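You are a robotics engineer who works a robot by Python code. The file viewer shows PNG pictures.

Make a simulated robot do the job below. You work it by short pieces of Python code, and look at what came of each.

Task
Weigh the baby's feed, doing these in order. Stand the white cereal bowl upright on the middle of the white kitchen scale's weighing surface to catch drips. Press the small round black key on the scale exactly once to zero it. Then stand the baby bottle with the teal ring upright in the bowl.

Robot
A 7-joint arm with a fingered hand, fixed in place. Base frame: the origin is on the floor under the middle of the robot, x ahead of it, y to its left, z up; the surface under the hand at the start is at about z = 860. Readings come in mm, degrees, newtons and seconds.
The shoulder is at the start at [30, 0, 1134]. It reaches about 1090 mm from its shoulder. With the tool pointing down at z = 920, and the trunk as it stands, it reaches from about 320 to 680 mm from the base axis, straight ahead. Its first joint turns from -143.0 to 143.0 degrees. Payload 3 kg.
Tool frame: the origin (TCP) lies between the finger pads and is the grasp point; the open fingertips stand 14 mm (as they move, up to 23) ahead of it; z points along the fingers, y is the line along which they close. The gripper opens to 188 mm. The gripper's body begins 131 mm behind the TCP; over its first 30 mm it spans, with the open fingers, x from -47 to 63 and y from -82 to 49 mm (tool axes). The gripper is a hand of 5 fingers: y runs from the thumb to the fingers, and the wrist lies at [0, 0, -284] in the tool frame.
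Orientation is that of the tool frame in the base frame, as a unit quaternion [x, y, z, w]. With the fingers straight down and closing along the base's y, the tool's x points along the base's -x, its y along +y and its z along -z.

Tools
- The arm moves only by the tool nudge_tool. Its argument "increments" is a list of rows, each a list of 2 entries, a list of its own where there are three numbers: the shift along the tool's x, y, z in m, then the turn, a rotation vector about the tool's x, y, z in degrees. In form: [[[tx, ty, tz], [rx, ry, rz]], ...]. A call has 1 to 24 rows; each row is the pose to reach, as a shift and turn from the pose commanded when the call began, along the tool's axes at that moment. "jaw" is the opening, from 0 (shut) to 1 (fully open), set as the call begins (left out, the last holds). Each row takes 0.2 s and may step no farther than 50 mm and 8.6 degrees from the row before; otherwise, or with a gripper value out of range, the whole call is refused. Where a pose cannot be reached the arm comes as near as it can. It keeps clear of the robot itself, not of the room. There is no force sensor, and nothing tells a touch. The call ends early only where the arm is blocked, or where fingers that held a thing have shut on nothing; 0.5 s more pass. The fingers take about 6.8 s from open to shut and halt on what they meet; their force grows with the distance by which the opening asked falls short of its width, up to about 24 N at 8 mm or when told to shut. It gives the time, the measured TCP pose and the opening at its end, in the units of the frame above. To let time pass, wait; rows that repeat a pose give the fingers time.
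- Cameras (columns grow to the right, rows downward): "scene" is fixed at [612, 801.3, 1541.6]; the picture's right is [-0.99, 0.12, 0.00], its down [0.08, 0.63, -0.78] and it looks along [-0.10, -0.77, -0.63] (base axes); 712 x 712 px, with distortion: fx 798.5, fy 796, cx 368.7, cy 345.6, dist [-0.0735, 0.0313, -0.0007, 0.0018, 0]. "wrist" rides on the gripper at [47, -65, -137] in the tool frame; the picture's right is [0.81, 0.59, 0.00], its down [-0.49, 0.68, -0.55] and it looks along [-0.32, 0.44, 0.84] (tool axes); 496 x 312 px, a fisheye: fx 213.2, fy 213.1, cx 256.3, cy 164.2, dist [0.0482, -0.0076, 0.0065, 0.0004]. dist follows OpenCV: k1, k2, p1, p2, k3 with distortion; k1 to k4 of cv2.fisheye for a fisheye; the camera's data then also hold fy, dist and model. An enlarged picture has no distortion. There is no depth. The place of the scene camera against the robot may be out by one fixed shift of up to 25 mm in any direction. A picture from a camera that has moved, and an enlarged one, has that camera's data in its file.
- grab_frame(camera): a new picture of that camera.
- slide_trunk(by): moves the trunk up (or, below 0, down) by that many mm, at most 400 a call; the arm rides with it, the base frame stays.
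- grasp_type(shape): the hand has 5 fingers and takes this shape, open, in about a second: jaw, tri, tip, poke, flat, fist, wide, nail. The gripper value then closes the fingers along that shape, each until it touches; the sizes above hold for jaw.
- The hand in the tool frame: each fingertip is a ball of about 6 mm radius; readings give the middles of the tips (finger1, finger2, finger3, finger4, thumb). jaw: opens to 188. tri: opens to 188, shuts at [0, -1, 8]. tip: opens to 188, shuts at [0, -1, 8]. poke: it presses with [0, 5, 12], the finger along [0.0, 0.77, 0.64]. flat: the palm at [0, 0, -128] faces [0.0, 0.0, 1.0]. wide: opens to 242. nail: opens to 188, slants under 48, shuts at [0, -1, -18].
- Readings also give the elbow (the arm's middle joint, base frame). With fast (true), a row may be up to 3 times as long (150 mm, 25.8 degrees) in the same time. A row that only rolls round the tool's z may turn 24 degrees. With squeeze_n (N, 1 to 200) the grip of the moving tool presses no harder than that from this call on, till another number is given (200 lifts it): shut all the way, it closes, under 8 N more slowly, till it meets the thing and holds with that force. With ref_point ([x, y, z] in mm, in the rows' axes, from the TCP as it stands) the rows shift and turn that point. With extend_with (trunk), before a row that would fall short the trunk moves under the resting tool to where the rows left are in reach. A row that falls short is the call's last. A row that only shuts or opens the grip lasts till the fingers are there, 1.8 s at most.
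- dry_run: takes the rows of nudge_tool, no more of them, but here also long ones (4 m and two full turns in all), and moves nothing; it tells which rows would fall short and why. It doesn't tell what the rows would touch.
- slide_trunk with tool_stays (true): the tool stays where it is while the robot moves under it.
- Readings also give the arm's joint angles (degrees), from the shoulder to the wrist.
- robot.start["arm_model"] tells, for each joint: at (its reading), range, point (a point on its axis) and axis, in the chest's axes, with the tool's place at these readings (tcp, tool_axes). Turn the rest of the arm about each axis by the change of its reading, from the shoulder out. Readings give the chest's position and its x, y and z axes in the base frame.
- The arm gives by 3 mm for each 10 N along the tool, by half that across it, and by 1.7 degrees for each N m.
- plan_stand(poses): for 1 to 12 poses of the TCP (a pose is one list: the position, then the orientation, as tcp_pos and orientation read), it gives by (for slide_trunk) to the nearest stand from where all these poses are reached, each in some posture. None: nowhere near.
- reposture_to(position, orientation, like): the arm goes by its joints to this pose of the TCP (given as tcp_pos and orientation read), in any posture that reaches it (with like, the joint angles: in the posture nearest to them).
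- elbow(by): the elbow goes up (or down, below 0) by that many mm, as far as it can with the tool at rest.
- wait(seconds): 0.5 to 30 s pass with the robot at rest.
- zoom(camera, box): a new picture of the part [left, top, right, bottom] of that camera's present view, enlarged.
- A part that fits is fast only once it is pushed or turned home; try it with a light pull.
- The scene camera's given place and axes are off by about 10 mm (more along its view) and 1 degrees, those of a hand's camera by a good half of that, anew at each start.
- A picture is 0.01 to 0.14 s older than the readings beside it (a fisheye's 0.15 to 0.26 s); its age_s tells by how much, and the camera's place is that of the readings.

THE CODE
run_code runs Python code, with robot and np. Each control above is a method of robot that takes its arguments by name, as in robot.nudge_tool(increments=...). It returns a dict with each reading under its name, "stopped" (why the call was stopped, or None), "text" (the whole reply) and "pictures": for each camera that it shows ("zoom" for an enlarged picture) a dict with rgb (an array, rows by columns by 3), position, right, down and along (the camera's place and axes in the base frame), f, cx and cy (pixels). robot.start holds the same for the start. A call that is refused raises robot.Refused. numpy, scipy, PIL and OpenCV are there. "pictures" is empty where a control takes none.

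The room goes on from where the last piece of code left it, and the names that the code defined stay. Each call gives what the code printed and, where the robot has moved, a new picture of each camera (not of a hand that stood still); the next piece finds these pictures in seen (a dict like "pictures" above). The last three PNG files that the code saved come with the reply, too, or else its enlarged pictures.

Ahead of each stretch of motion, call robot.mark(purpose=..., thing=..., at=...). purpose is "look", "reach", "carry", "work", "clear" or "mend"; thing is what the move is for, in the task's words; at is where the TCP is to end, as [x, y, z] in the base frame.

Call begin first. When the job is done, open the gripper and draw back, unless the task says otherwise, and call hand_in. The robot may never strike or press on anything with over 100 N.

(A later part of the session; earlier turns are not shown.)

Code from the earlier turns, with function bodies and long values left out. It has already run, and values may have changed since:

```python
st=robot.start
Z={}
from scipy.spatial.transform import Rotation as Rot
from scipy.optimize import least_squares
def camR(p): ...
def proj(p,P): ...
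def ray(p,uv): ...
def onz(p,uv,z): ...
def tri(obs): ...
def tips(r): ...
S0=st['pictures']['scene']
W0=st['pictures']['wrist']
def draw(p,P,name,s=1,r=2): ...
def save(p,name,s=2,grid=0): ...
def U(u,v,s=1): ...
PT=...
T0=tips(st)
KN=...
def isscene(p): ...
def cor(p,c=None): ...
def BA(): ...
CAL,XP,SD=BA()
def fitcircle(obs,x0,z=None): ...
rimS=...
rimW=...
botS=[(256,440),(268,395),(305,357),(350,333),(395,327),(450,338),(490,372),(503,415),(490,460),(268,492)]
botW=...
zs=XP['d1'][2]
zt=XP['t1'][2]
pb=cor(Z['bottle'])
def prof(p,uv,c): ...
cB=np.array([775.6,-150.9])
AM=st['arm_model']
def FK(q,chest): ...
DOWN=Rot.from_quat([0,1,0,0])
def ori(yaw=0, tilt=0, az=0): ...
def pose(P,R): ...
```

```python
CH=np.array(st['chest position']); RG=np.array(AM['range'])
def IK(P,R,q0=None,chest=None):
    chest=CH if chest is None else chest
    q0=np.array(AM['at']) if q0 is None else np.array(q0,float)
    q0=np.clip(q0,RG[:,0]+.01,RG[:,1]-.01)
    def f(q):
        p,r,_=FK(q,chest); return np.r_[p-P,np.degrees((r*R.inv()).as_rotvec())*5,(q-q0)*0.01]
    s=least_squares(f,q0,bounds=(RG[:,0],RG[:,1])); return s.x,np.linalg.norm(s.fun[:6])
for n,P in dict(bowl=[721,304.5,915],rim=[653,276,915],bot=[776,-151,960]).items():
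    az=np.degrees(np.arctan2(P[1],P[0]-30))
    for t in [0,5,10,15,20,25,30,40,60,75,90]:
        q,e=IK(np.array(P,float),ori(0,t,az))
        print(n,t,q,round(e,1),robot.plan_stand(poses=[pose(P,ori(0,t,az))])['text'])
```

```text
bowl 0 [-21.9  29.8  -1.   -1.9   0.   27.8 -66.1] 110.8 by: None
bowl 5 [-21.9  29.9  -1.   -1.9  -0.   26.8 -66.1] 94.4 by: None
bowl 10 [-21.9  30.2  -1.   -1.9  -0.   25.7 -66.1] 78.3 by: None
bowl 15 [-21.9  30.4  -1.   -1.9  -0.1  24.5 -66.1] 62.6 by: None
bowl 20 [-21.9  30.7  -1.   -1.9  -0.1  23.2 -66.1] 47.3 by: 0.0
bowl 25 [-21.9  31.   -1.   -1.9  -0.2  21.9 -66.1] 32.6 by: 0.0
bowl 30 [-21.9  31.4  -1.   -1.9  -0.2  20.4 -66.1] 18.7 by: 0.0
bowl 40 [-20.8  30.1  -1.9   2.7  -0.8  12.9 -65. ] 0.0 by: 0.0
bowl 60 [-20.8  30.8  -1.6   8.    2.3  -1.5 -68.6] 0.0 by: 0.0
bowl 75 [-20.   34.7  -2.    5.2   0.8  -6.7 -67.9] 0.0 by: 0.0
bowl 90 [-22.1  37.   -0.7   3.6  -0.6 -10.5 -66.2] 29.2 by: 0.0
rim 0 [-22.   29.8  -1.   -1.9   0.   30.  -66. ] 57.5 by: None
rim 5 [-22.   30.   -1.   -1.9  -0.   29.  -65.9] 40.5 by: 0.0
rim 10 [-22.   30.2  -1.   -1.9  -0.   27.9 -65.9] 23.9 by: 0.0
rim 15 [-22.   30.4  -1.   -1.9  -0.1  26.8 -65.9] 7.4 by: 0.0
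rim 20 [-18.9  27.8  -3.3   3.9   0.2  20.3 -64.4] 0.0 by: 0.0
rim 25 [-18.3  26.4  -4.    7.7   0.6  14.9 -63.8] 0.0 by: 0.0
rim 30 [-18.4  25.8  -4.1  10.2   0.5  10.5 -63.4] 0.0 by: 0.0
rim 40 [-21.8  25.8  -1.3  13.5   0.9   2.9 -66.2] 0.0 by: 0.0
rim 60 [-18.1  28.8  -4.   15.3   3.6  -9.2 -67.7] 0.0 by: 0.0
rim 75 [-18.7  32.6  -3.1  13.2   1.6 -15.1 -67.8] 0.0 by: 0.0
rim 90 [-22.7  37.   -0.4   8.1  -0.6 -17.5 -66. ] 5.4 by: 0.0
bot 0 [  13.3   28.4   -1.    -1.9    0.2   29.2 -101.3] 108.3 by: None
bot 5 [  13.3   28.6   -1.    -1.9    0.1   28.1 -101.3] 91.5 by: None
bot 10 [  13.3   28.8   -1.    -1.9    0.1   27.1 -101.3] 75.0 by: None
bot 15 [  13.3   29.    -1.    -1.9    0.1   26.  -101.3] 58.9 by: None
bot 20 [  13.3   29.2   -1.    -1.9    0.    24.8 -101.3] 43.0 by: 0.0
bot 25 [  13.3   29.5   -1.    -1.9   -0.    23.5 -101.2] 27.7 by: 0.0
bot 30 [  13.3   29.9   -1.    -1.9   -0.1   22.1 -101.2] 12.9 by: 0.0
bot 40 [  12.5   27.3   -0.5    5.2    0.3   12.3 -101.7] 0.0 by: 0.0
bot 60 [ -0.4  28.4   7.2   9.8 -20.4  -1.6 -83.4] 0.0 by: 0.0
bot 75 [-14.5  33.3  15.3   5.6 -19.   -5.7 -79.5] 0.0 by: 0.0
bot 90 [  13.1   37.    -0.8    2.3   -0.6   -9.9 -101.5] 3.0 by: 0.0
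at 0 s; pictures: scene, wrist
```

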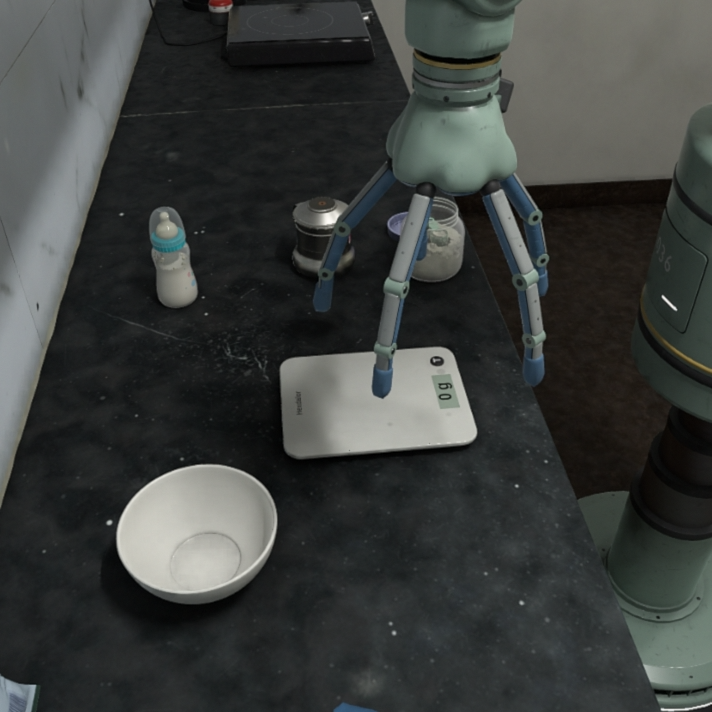

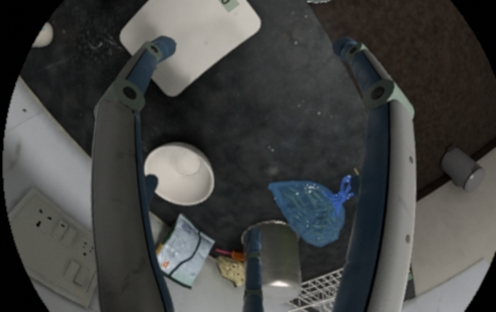

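```python
cur=dict(P=np.array(st['tcp_pos']),R=Rot.from_quat(st['orientation']))
def rows_of(poses,frm=None):
    frm=frm or cur
    return [[(frm['R'].inv().apply(np.array(P,float)-frm['P'])/1000).tolist(),np.degrees((frm['R'].inv()*R).as_rotvec()).tolist()] for P,R in poses]
def dry(poses): return robot.dry_run(increments=rows_of(poses))['text']
for t in [16,17,18,19,20,22]:
    R=ori(23,t,23.8)
    print(t,robot.plan_stand(poses=[pose([718,303,918],R)])['text'],'|',dry([([690,291,1010],R),([718,303,918],R)]))
# finger joints: intersect with the finger's plane (offset by half-width)
def toolpt(P): return cur['R'].inv().apply(P-cur['P'])
def onplane(p,uv,P0,n):
    d=ray(p,uv)[0]; return p['position']+d*np.dot(P0-p['position'],n)/np.dot(d,n)
for i,uvs in [(3,[(198,305),(135,476),(124,593)]),(0,[(932,261),(959,425),(950,535)])]:
    e=T0[i]-cur['P'];e[2]=0;e/=np.linalg.norm(e);n=np.array([-e[1],e[0],0]); n*=np.sign(n[1])
    for uv,o in zip(uvs,[8,7,0]):
        P=onplane(cor(Z['hand']),U(*uv,1.5),cur['P']+n*o,n); print(i,round(np.dot(P-cur['P'],e),1),round(toolpt(P)[2],1))
for i,uv in [(2,(517,160)),(1,(762,150))]:
    for z in [-120,-125,-130,-135]:
        P=toolpt(onz(cor(Z['hand']),U(*uv,1.5),cur['P'][2]-z)[0]); print(i,P,np.hypot(*P[:2]).round(1),np.degrees(np.arctan2(P[0],P[1])).round(1))
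a=np.radians(np.arange(0,360,4))
def circ(c,r,z): return np.c_[c[0]+r*np.cos(a),c[1]+r*np.sin(a),np.full(len(a),z)]
cBowl=np.array([721,304.5])
draw(cor(Z['bowl']),np.vstack([circ(cBowl,34+40*np.sqrt(1-(d/63)**2),931-d) for d in [0,10,20,30,40,50]]),'a.png',1.5,1)
```

```text
16 by: None | would fall short: row 2 (row 2: the arm can't take that pose from this posture; short by 31.0 mm and 0.0 degrees; no clear posture reaches the last pose from here; it does with the tool turned by [14.0, -6.0, 3.0] degrees about the base axes; with extend_with the robot looks for a place from which the rows are in reach)
fingertips at the last pose, as now bent (base frame): [[648.0, 240.0, 884.0], [636.0, 357.0, 894.0], [741.0, 401.0, 927.0], [817.0, 311.0, 936.0], [759.0, 212.0, 910.0]]
17 by: None | would fall short: row 2 (row 2: the arm can't take that pose from this posture; short by 13.0 mm and 0.0 degrees; no clear posture reaches the last pose from here; it does with the tool turned by [13.0, -6.0, 3.0] degrees about the base axes; with extend_with the robot looks for a place from which the rows are in reach)
fingertips at the last pose, as now bent (base frame): [[649.0, 240.0, 883.0], [637.0, 357.0, 894.0], [741.0, 401.0, 928.0], [816.0, 311.0, 938.0], [760.0, 212.0, 910.0]]
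18 by: 0.0 | every row is in reach
fingertips at the last pose, as now bent (base frame): [[649.0, 241.0, 881.0], [637.0, 357.0, 893.0], [741.0, 401.0, 929.0], [816.0, 311.0, 940.0], [760.0, 212.0, 910.0]]
19 by: 0.0 | every row is in reach
fingertips at the last pose, as now bent (base frame): [[650.0, 241.0, 879.0], [638.0, 357.0, 892.0], [740.0, 401.0, 930.0], [816.0, 311.0, 941.0], [760.0, 212.0, 910.0]]
20 by: 0.0 | every row is in reach
fingertips at the last pose, as now bent (base frame): [[651.0, 241.0, 878.0], [638.0, 357.0, 891.0], [740.0, 401.0, 931.0], [815.0, 311.0, 943.0], [760.0, 212.0, 910.0]]
22 by: 0.0 | every row is in reach
fingertips at the last pose, as now bent (base frame): [[652.0, 242.0, 875.0], [639.0, 358.0, 889.0], [740.0, 400.0, 933.0], [814.0, 310.0, 946.0], [760.0, 213.0, 910.0]]
3 79.7 -75.1
3 94.9 -30.1
3 100.5 7.2
0 77.8 -74.4
0 92.9 -28.5
0 101.3 8.4
2 [ -19.1   11.9 -120. ] 22.5 -58.0
2 [ -20.9   21.  -125. ] 29.6 -45.0
2 [ -22.8   30.  -130. ] 37.6 -37.2
2 [ -24.6   39.  -135. ] 46.1 -32.2
1 [  28.    13.8 -120. ] 31.2 63.9
1 [  25.4   22.8 -125. ] 34.1 48.1
1 [  22.7   31.7 -130. ] 39.0 35.6
1 [  20.    40.7 -135. ] 45.4 26.2
at 0 s; pictures: scene, wrist, a.png
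```

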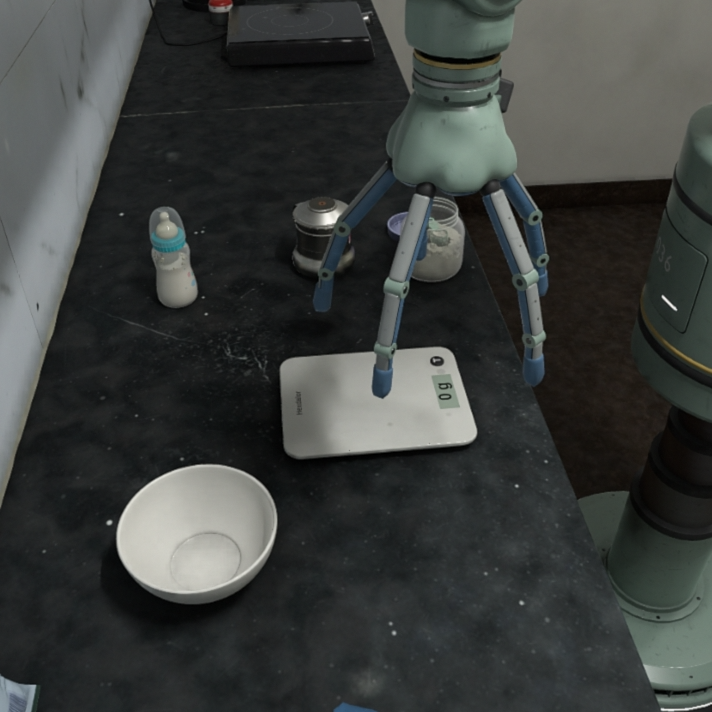

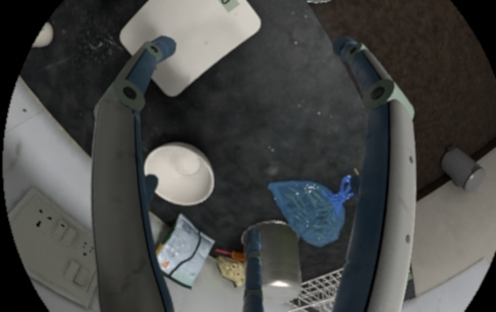

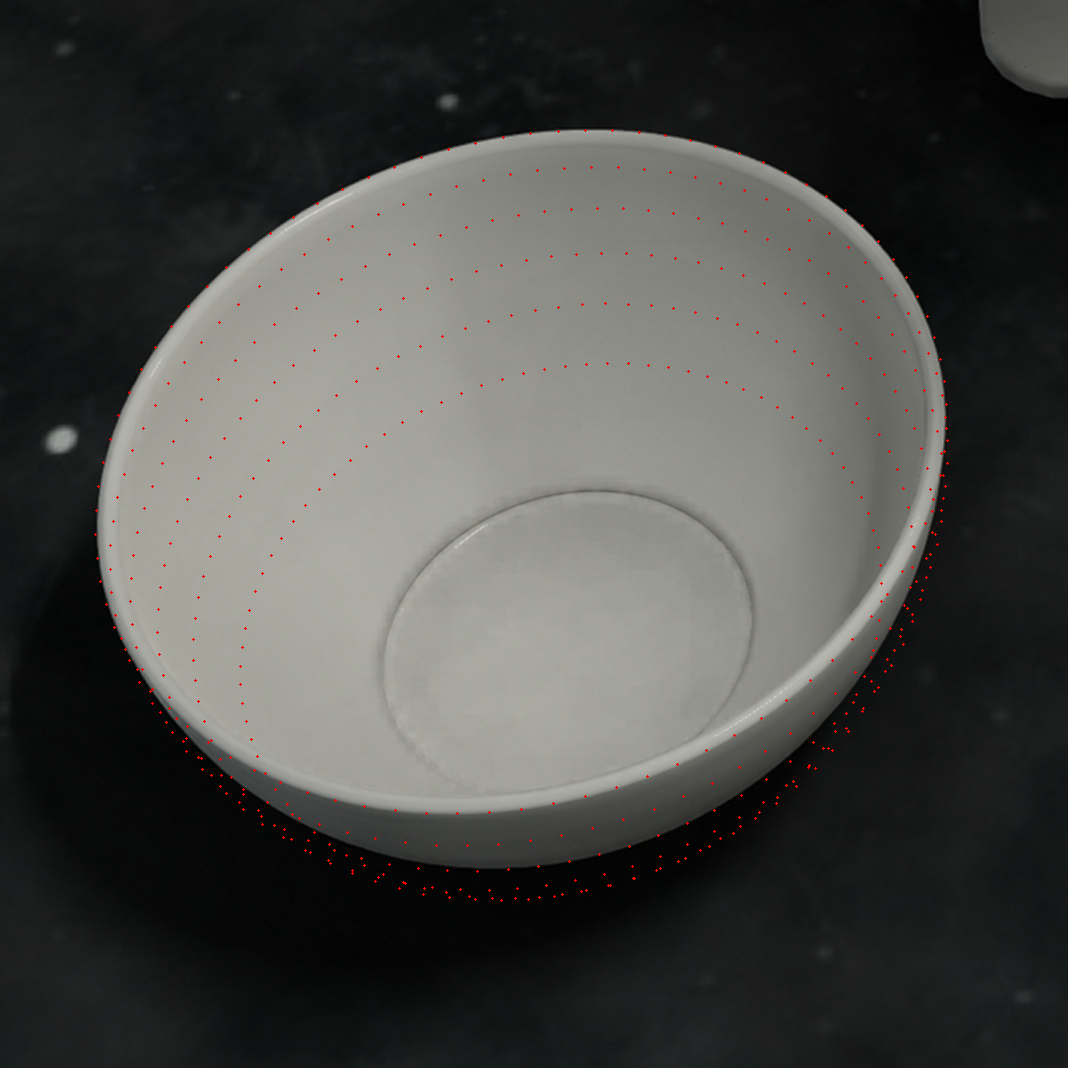

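```python
from scipy.spatial.transform import Slerp
from scipy.interpolate import PchipInterpolator
def path(wps,step=35,astep=6,nmin=2,ease=True,frm=None):
    frm=frm or cur
    Ps=np.array([frm['P']]+[np.array(p,float) for p,_ in wps]); Rs=Rot.concatenate([frm['R']]+[r for _,r in wps])
    d=[max(np.linalg.norm(Ps[i+1]-Ps[i])/step,np.degrees((Rs[i].inv()*Rs[i+1]).magnitude())/astep,1e-3) for i in range(len(Ps)-1)]
    s=np.r_[0,np.cumsum(d)]
    n=max(nmin,int(np.ceil(s[-1]+(2 if ease else 0))))
    w=np.ones(n)
    if ease: w=np.minimum(1,np.minimum(np.arange(1,n+1),np.arange(n,0,-1))/3)
    u=np.minimum(np.cumsum(w)/w.sum()*s[-1],s[-1])
    fp=PchipInterpolator(s,Ps); fr=Slerp(s,Rs)
    return [(fp(x),fr(x)) for x in u]
last=st
def go(poses,**kw):
    global last
    r=robot.nudge_tool(increments=rows_of(poses),**kw); last=r
    if r['stopped']: cur['P']=np.array(r['tcp_pos']);cur['R']=Rot.from_quat(r['orientation'])
    else: cur['P']=np.array(poses[-1][0],float);cur['R']=poses[-1][1]
    print(r['text']); print('stopped',r['stopped'],'err',np.array(r['tcp_pos'])-poses[-1][0],np.degrees((Rot.from_quat(r['orientation'])*poses[-1][1].inv()).as_rotvec()))
    return r
Rb=ori(38,20.5,23.8); zb=Rb.apply([0,0,1])
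Gb=np.array([721,304.5,931])+zb*15
pre=Gb-zb*75
print(Gb,pre,dry([(pre,Rb),(Gb,Rb)]))
pp=path([(pre,Rb)]); d=dry(pp); print(len(pp),d)
if d.startswith('every'):
    robot.mark(purpose='reach',thing='white cereal bowl',at=Gb.tolist())
    print(robot.grasp_type(shape='tri')['text'])
    r1=go(pp,jaw=1); print(tips(r1))
```

```text
[725.8 306.6 916.9] [701.8 296.  987.2] every row is in reach
fingertips at the last pose, as now bent (base frame): [[678.0, 227.0, 880.0], [637.0, 338.0, 883.0], [723.0, 407.0, 923.0], [817.0, 340.0, 944.0], [789.0, 229.0, 918.0]]
10 every row is in reach
fingertips at the last pose, as now bent (base frame): [[654.0, 217.0, 950.0], [613.0, 327.0, 953.0], [699.0, 397.0, 993.0], [793.0, 329.0, 1015.0], [765.0, 218.0, 988.0]]
t: 0.9
tcp_pos: [496.7, 261.9, 1124.7]
orientation: [0.0, 1.0, 0.0, 0.0]
opening: 188.1
shape: tri
fingertips: [[134.5, -42.6, -13.6], [59.1, 81.0, 8.0], [-59.5, 80.6, 7.9], [-133.7, -43.2, -14.6], [0.1, -99.5, 7.4]]
joint angles: [-21.5, 14.9, -5.7, 13.3, 8.2, 27.3, -61.6]
elbow: [325.2, 170.7, 1516.2]
trunk travel left (down, up): [-242.0, 248.0]
chest position: [0.0, -1.9, 1219.1]
chest axes: [[1.0, 0.0, 0.0], [0.0, 1.0, 0.0], [0.0, 0.0, 1.0]]
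t: 3.4
tcp_pos: [700.3, 297.8, 987.4]
orientation: [-0.32, 0.93, 0.015, 0.179]
opening: 187.5
shape: tri
fingertips: [[135.9, -44.1, -16.4], [59.1, 81.0, 8.0], [-59.5, 80.6, 7.9], [-136.1, -43.6, -16.1], [0.1, -99.5, 7.4]]
joint angles: [-13.2, 25.7, -7.5, 5.9, 2.0, 19.4, -100.4]
elbow: [426.7, 164.3, 1353.5]
joints allow a turn about the tool's z of: [280.0, -80.0]
trunk travel left (down, up): [-242.0, 248.0]
chest position: [0.0, -1.9, 1219.2]
chest axes: [[1.0, 0.0, 0.0], [0.0, 1.0, 0.0], [0.0, 0.0, 1.0]]
stopped None err [-1.5  1.8  0.2] [ 0.1 -0.2 -0. ]
[[ 622.1  180.2  960. ]
 [ 611.   328.4  952.6]
 [ 697.9  398.1  993.4]
 [ 820.8  341.2 1052.9]
 [ 762.4  219.7  989.1]]
at 3 s; pictures: scene, wrist
```

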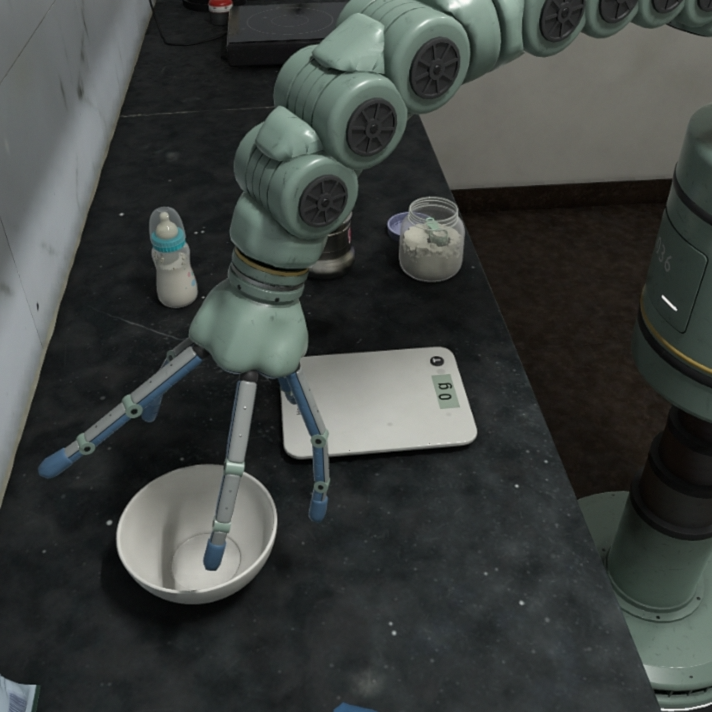

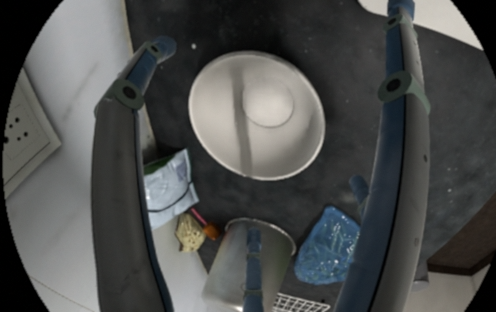

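```python
W1=seen['wrist']
Z['w1b']=robot.zoom(camera='wrist',box=[175,30,335,190])['pictures']['zoom']
Z['w1t']=robot.zoom(camera='wrist',box=[310,120,400,210])['pictures']['zoom']
Z['s1']=robot.zoom(camera='scene',box=[25,330,345,650])['pictures']['zoom']
T1=tips(r1)
tp=np.array([XP[n] for n in XP])
draw(cor(Z['w1b']),np.vstack([circ(cBowl,74,931),circ(cBowl,34,872.8)]),'a.png',2,1)
draw(cor(Z['w1t']),tp,'b.png',2,1)
draw(cor(Z['s1']),T1,'c.png',2,2)
print({k:v for k,v in W1.items() if k!='rgb'})
```

```text
{'position': array([ 662.3,  198.3, 1104.7]), 'right': array([-0.9, -0. , -0.3]), 'down': array([-0.2,  0.8,  0.6]), 'along': array([ 0.2,  0.7, -0.7]), 'f': 213.2, 'cx': 256.3, 'cy': 164.2, 'fy': 213.1, 'dist': array([ 0., -0.,  0.,  0.]), 'model': 'fisheye', 'age_s': 0.233}
at 3 s; pictures: a.png, b.png, c.png
```

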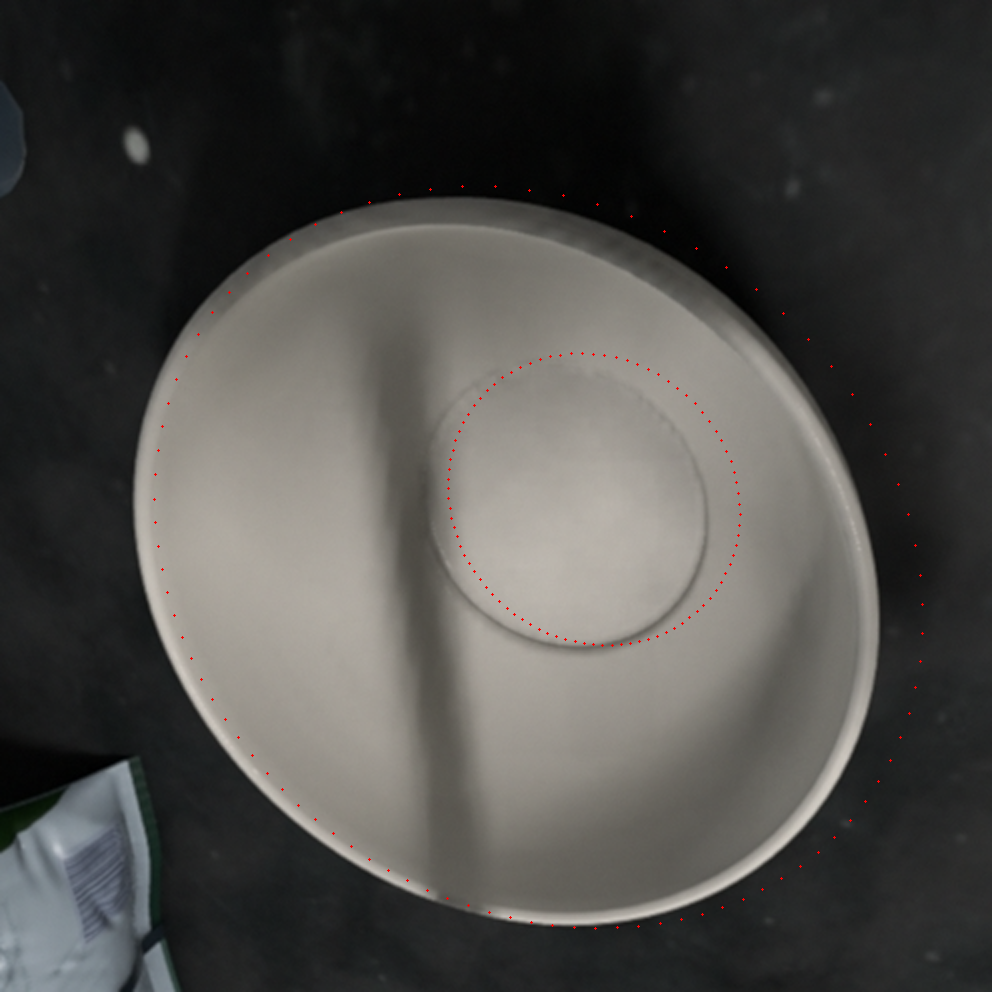

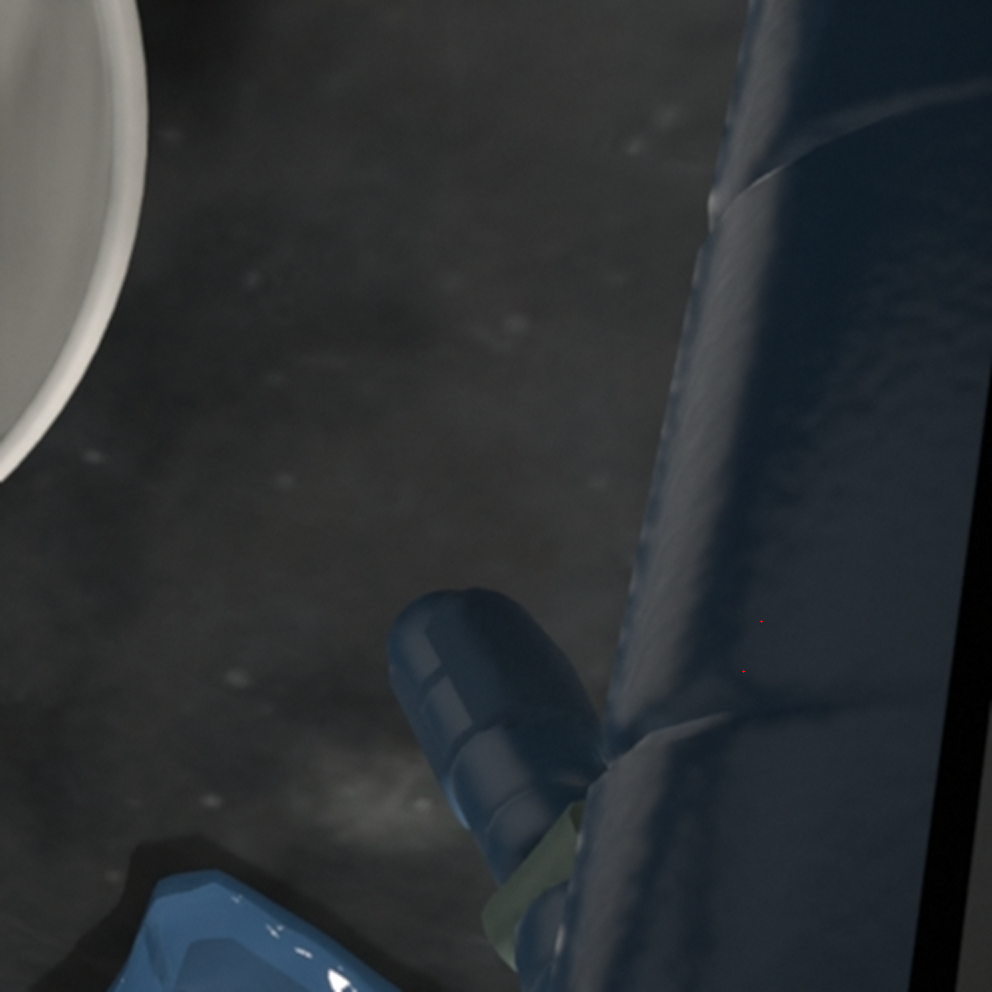

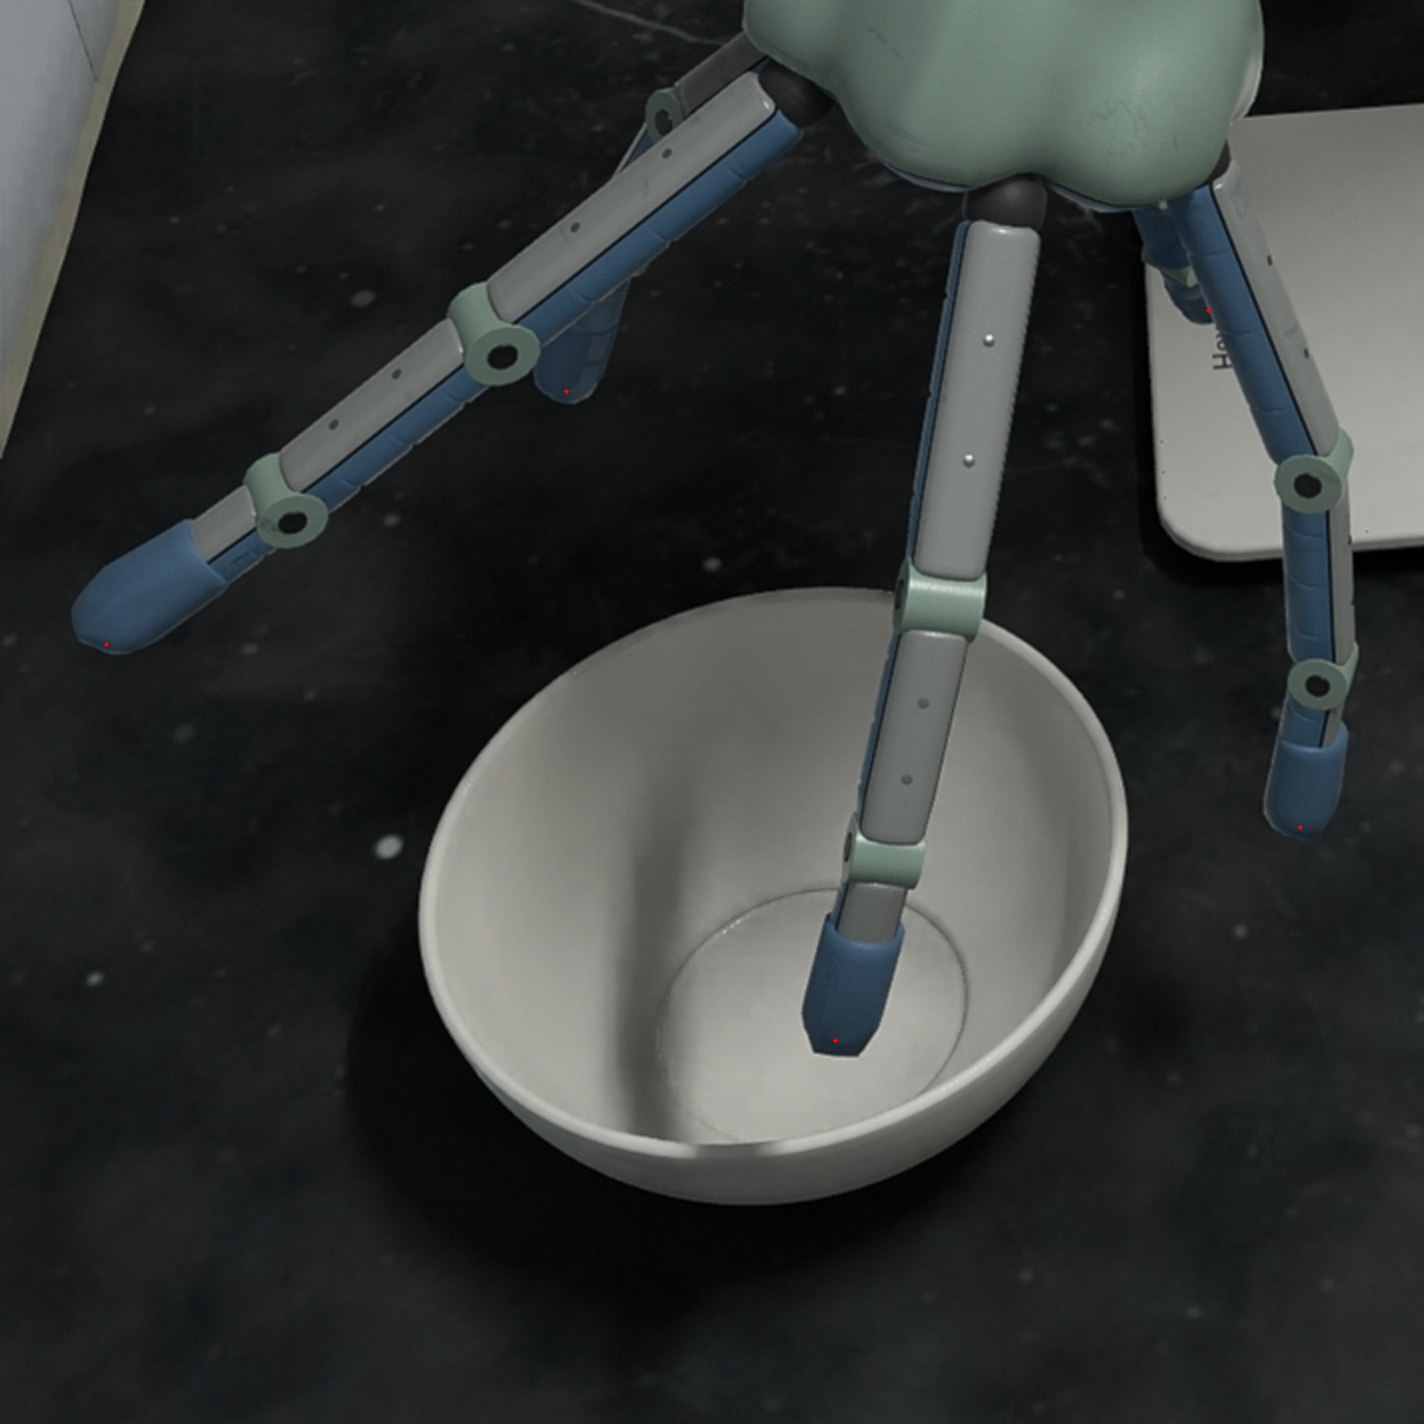

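```python
print(onz(cor(Z['w1b']),[U(*a,2) for a in [(136,145),(823,96),(792,187),(845,823)]],860))
print(onz(cor(Z['w1t']),[U(*a,2) for a in [(422,804),(211,801),(237,678),(93,457)]],860))
print(onz(cor(Z['s1']),[U(*a,2) for a in [(389,846),(712,564),(1240,931),(1025,1276),(1193,1311)]],860))
print(onz(cor(Z['st']),[U(*a,1.5) for a in [(144,941),(4,1011)]],860))
print(onz(cor(Z['wb']),[U(*a,2) for a in [(812,146),(527,119),(686,723)]],860))
Z['w1s']=robot.zoom(camera='wrist',box=[400,40,496,170])['pictures']['zoom']
Z['w1u']=robot.zoom(camera='wrist',box=[130,0,370,60])['pictures']['zoom']
draw(cor(Z['w1s']),tp,'b.png',2,1);draw(cor(Z['w1u']),tp,'c.png',2,1)
```

```text
[[833.  242.7 860. ]
 [686.  225.4 860. ]
 [688.9 240.  860. ]
 [648.  385.5 860. ]]
[[579.9 443.8 860. ]
 [611.8 456.1 860. ]
 [615.3 425.2 860. ]
 [647.7 385.7 860. ]]
[[824.9 235.1 860. ]
 [754.2 153.5 860. ]
 [625.8 283.8 860. ]
 [676.1 366.5 860. ]
 [641.1 379.  860. ]]
[[573.2 438.4 860. ]
 [604.6 450.1 860. ]]
[[627.5 287.7 860. ]
 [683.6 237.7 860. ]
 [805.1 419.8 860. ]]
at 3 s; pictures: b.png, c.png
```

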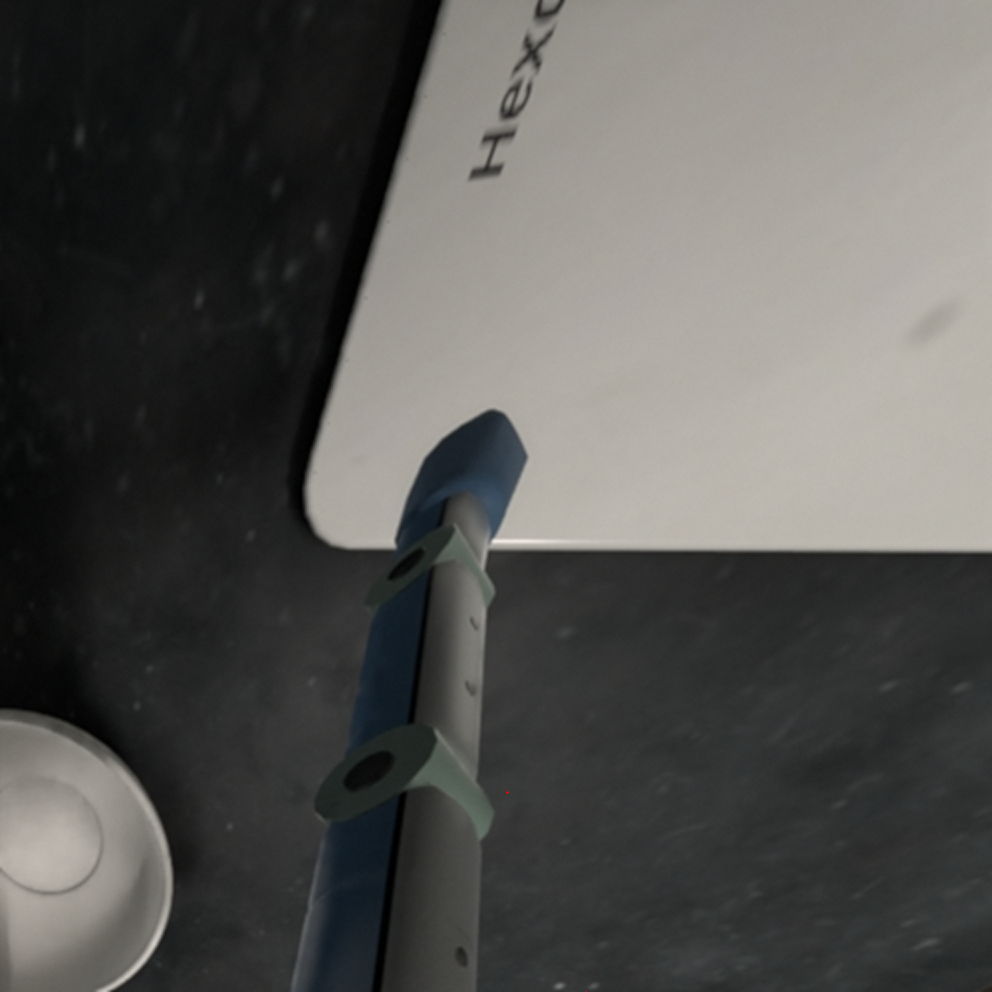

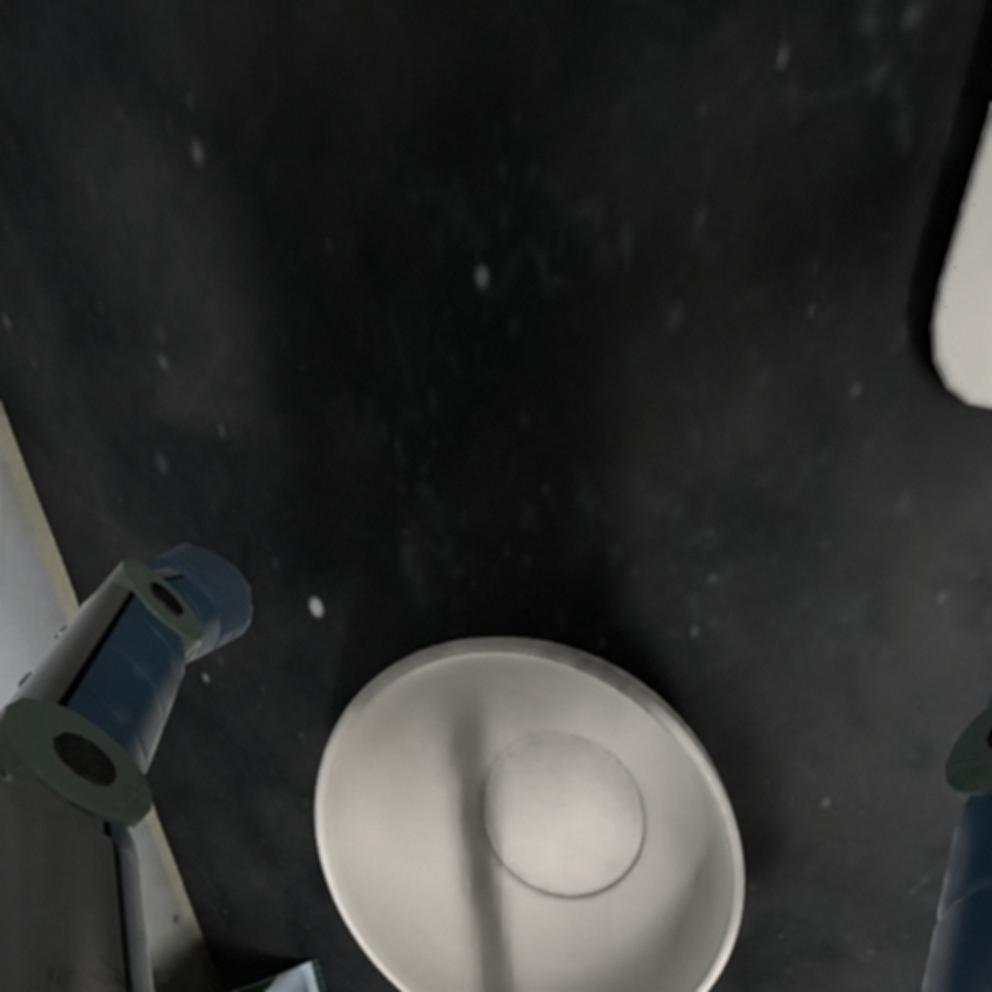

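```python
PT.update({
'u1':('T',[(Z['s1'],U(389,846,2)),(Z['w1b'],U(136.5,145,2))]),
'u2':('T',[(Z['s1'],U(712,564,2)),(Z['w1u'],U(482,276,2))]),
'u3':('T',[(Z['s1'],U(1240,931,2)),(Z['w1u'],U(826,802,2)),(Z['wb'],U(812,146,2))]),
'u4':('T',[(Z['s1'],U(1193,1311,2)),(Z['w1t'],U(93,457,2))]),
'u5':('T',[(Z['st'],U(144,941,1.5)),(Z['w1t'],U(422,804,2))]),
'u6':('T',[(Z['wb'],U(527,119,2)),(Z['w1b'],U(792,187,2))]),
'u7':('T',[(Z['s1'],U(95,978,2)),(Z['w1u'],U(206,678,2))]),
'u8':('T',[(Z['s1'],U(363,298,2)),(Z['w1u'],U(197.5,152,2))]),
})
PT['sm'][1].append((Z['w1s'],U(934,323,2)))
PT['t3'][1].append((Z['w1s'],U(573,949,2))) if False else None
KN+=[(Z['s1'],U(837,1026,2),T1[2],2.),(Z['s1'],U(1300,812,2),T1[1],2.),(Z['s1'],U(568,378,2),T1[4],2.),(Z['s1'],U(108,623,2),T1[3],2.5)]
VO={}
def vkey(p): return tuple(np.round(p['position'],1))
def cor(p,c=None,vo=None):
    c=CAL if c is None else c; vo=VO if vo is None else vo
    k=c[:6] if isscene(p) else c[6:12]+vo.get(vkey(p),0)
    R=camR(p); q=dict(p); R2=Rot.from_rotvec(np.radians(k[3:])).as_matrix()@R
    q['position']=p['position']+k[:3]@R; q['right'],q['down'],q['along']=R2
    return q
def BA():
    global CAL,VO,XP,SD,zt,zs
    names=list(PT); X0=np.array([tri([(cor(p),uv) for p,uv in PT[n][1]])[0] for n in names])
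    pics={id(p):p for n in names for p,_ in PT[n][1]}; pics.update({id(k[0]):k[0] for k in KN}); ids=list(pics)
    vs=sorted({vkey(p) for p in pics.values() if not isscene(p)}); o=14+6*len(vs)
    ob=[(i,ids.index(id(p)),camR(p)@ray(p,uv)[0]) for i,n in enumerate(names) for p,uv in PT[n][1]]
    oi=np.array([b[0] for b in ob]);oc=np.array([b[1] for b in ob]);od=np.array([b[2] for b in ob])
    kc=np.array([ids.index(id(k[0])) for k in KN]);kd=np.array([camR(k[0])@ray(k[0],k[1])[0] for k in KN]);kP=np.array([k[2] for k in KN]);ks=np.array([k[3] for k in KN])
    mT=np.array([PT[n][0]=='T' for n in names]);mS=np.array([PT[n][0]=='S' for n in names])
    def f(x):
        c=x[:12];vo=dict(zip(vs,x[14:o].reshape(-1,6)));X=x[o:].reshape(-1,3)
        qs=[cor(pics[i],c,vo) for i in ids];Rs=np.array([camR(q) for q in qs]);Os=np.array([q['position'] for q in qs])
        v=np.einsum('nij,nj->ni',Rs[oc],X[oi]-Os[oc]);v/=np.linalg.norm(v,axis=1)[:,None]
        w=np.einsum('nij,nj->ni',Rs[kc],kP-Os[kc])
        return np.r_[np.cross(v,od).ravel()/0.0008,(X[mT,2]-x[12])/.1,(X[mS,2]-x[13])/.2,(np.cross(w,kd)/ks[:,None]).ravel(),
            c/np.array([15,15,20,1,1,1,3,3,4,.5,.5,.5]),(x[12]-860)/5,(x[14:o].reshape(-1,6)/np.array([.7,.7,.7,.12,.12,.12])).ravel()]
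    s=least_squares(f,np.r_[CAL,860,880,np.zeros(o-14),X0.ravel()],loss='soft_l1',x_scale='jac')
    sd=np.sqrt(np.diag(np.linalg.inv(s.jac.T@s.jac)))
    CAL=s.x[:12];VO=dict(zip(vs,s.x[14:o].reshape(-1,6)));zt,zs=s.x[12:14]
    print('cost',s.cost,'cal',CAL,'z',s.x[12:14],sd[12:14]);print(np.array(list(VO.values())))
    XP=dict(zip(names,s.x[o:].reshape(-1,3)));SD=dict(zip(names,sd[o:].reshape(-1,3)))
    for n in XP: print(n,XP[n],SD[n],np.round(tri([(cor(p),uv) for p,uv in PT[n][1]])[1],1))
    print([round(float(np.linalg.norm(np.cross(k[2]-cor(k[0])['position'],ray(cor(k[0]),k[1])[0]))),1) for k in KN])
BA()
rimW1=[U(*a,2) for a in [(134,500),(150,395),(200,305),(155,630),(230,762),(330,847),(440,902),(580,926),(720,895),(820,810),(870,700),(879,620)]]
botW1=[U(*a,2) for a in [(429,520),(460,588),(520,635),(585,649),(650,630),(693,580),(707,520),(690,445),(432,450)]]
print('rim',fitcircle([(Z['bowl'],rimS),(Z['wb'],rimW),(Z['w1b'],rimW1)],[730,300,930,80]))
print('bot',fitcircle([(Z['bowl'],botS),(Z['wb'],botW),(Z['w1b'],botW1)],[730,300,870,35]))
```

```text
cost 114.91876573369146 cal [-9.5  1.  18.7  0.4  0.1  0.3  0.6  4.6 -5.  -0.4 -0.5 -0. ] z [864.8 882.4] [3.6 3.5]
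[[-0.6 -0.2  0.5  0.   0.1  0.1]
 [ 0.7  0.3 -0.7 -0.  -0.2 -0.2]]
t1 [392.  242.4 864.8] [1.8 2.9 3.6] [0.1 0.1]
t2 [356.9 237.9 864.8] [2.1 3.  3.6] [0.3 0.3]
t3 [451.  348.2 864.8] [1.4 2.4 3.6] [0. 0.]
t4 [424.7 384.5 864.8] [1.6 2.3 3.6] [0. 0.]
t5 [405.6 405.3 864.8] [1.7 2.3 3.6] [0.1 0.1]
t6 [550.8 391.1 864.8] [1.  2.1 3.6] [0. 0.]
t7 [549.2 401.1 864.8] [1.  2.1 3.6] [0.1 0.1]
t8 [535.  262.4 864.8] [1.1 2.7 3.6] [0. 0.]
t9 [ 742.7 -148.3  864.8] [2.6 5.6 3.6] [0.1 0.1]
t10 [ 737.3 -108.1  864.8] [2.4 5.3 3.6] [0.2 0.2]
d1 [456.7  73.3 882.4] [1.8 3.8 3.5] [0.2 0.2]
d2 [433.1  73.3 882.4] [2.  3.8 3.5] [0.2 0.2]
d3 [433.2 132.7 882.4] [1.8 3.5 3.5] [0.1 0.1]
d4 [456.6 133.  882.4] [1.7 3.5 3.5] [0. 0.]
sm [518.3 150.1 882.4] [1.4 3.4 3.5] [0.1 0.1 0.1]
key [444.9  47.8 883.3] [2.  4.  3.8] [0. 0.]
bdot [ 762.1 -129.5  894.9] [2.7 5.6 3.8] [0.1 0.1]
bpink [ 756.5 -140.4  910. ] [2.7 5.7 3.7] [0.1 0.1]
u1 [825.4 243.2 864.8] [2.  3.  3.6] [0.2 0.2]
u2 [754.8 160.9 864.8] [1.6 3.4 3.6] [0.1 0.1]
u3 [626.1 290.6 864.8] [0.9 2.5 3.6] [0.1 0.1 0.2]
u4 [641.  386.6 864.8] [1.  2.1 3.6] [0. 0.]
u5 [573.  445.3 864.8] [1.1 1.9 3.6] [0.1 0.1]
u6 [682.3 240.8 864.8] [1.1 2.9 3.6] [0.1 0.1]
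u7 [887.4 273.8 864.8] [2.5 3.  3.6] [0.2 0.2]
u8 [839.1 135.6 864.8] [2.2 3.7 3.6] [20.4 20.4]
[3.4, 1.4, 1.6, 1.7, 0.8, 1.4, 0.3, 2.0, 3.0]
rim (array([721.9, 309.3, 932. ,  74.6]), np.float64(1.6199362629672862))
bot (array([721.8, 309. , 873.7,  34.2]), np.float64(0.7638897470549608))
at 3 s; pictures: none, as the robot has not moved
```

```python
del PT['u8']; BA()
print('rim',fitcircle([(Z['bowl'],rimS),(Z['wb'],rimW),(Z['w1b'],rimW1)],[730,300,930,80]))
print('bot',fitcircle([(Z['bowl'],botS),(Z['wb'],botW),(Z['w1b'],botW1)],[730,300,870,35]))
print(onz(cor(Z['scale']),[(100,208),(300,193),(520,176),(590,213),(650,420),(620,469),(120,512),(49,260),(59,470)],zs))
draw(cor(W1),T1,'a.png',3)
for r,W in [(st,W0),(r1,W1)]:
    R=Rot.from_quat(r['orientation']); print(R.inv().apply(W['position']-np.array(r['tcp_pos'])), R.inv().apply(camR(W))*1000)
```

```text
cost 12.961440852284026 cal [-8.7  0.9 19.3  0.4  0.2  0.3  0.5  4.2 -4.8 -0.3 -0.5 -0. ] z [864.8 882.2] [3.5 3.4]
[[-0.6 -0.1  0.4  0.   0.1  0.2]
 [ 0.6  0.2 -0.6 -0.  -0.2 -0.2]]
t1 [392.3 242.3 864.8] [1.8 2.8 3.5] [0.1 0.1]
t2 [357.2 237.8 864.8] [2.  2.9 3.5] [0.3 0.3]
t3 [451.2 348.  864.8] [1.4 2.3 3.5] [0. 0.]
t4 [424.9 384.3 864.8] [1.5 2.2 3.5] [0. 0.]
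t5 [405.8 405.1 864.8] [1.6 2.2 3.5] [0.1 0.1]
t6 [550.9 391.  864.8] [1.  2.1 3.5] [0. 0.]
t7 [549.3 400.9 864.8] [1.  2.  3.5] [0.1 0.1]
t8 [535.2 262.3 864.8] [1.1 2.6 3.5] [0. 0.]
t9 [ 742.9 -148.2  864.8] [2.6 5.5 3.5] [0. 0.]
t10 [ 737.5 -108.   864.8] [2.4 5.2 3.5] [0.1 0.1]
d1 [456.9  73.3 882.2] [1.8 3.7 3.4] [0.2 0.2]
d2 [433.4  73.3 882.2] [1.9 3.7 3.4] [0.2 0.2]
d3 [433.4 132.7 882.2] [1.8 3.3 3.4] [0.1 0.1]
d4 [456.9 132.9 882.2] [1.7 3.3 3.4] [0. 0.]
sm [518.5 150.1 882.2] [1.3 3.3 3.4] [0.1 0.1 0.2]
key [445.2  47.8 883.2] [1.9 3.9 3.7] [0. 0.]
bdot [ 762.3 -129.4  895. ] [2.6 5.4 3.6] [0.1 0.1]
bpink [ 756.7 -140.3  910.1] [2.7 5.5 3.6] [0. 0.]
u1 [825.2 243.2 864.8] [1.9 2.9 3.5] [0. 0.]
u2 [754.8 161.1 864.8] [1.6 3.3 3.5] [0. 0.]
u3 [626.2 290.5 864.8] [0.9 2.5 3.5] [0.1 0.1 0.2]
u4 [641.1 386.4 864.8] [1.  2.  3.5] [0. 0.]
u5 [573.  445.2 864.8] [1.  1.9 3.5] [0.1 0.1]
u6 [682.4 240.8 864.8] [1.1 2.8 3.5] [0.1 0.1]
u7 [887.  273.8 864.8] [2.4 2.9 3.5] [0. 0.]
[3.3, 1.5, 1.6, 1.6, 0.7, 1.2, 0.4, 2.0, 2.9]
rim (array([722. , 309.2, 932. ,  74.5]), np.float64(1.4139749260211545))
bot (array([721.9, 308.8, 873.8,  34.2]), np.float64(0.735218571596981))
[[618.   20.3 882.2]
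 [536.1  20.3 882.2]
 [444.5  19.9 882.2]
 [420.5  46.4 882.2]
 [422.2 164.7 882.2]
 [438.4 187.7 882.2]
 [618.9 187.7 882.2]
 [639.6  49.9 882.2]
 [639.7 164.8 882.2]]
[  47.2  -63.7 -135.9] [[ 809.3  587.4   -0.1]
 [-492.8  678.8 -544.5]
 [-319.9  440.7  838.8]]
[  46.3  -66.4 -136.2] [[ 810.3  586.1   -2.6]
 [-492.9  679.2 -543.9]
 [-317.   441.9  839.2]]
at 3 s; pictures: a.png
```

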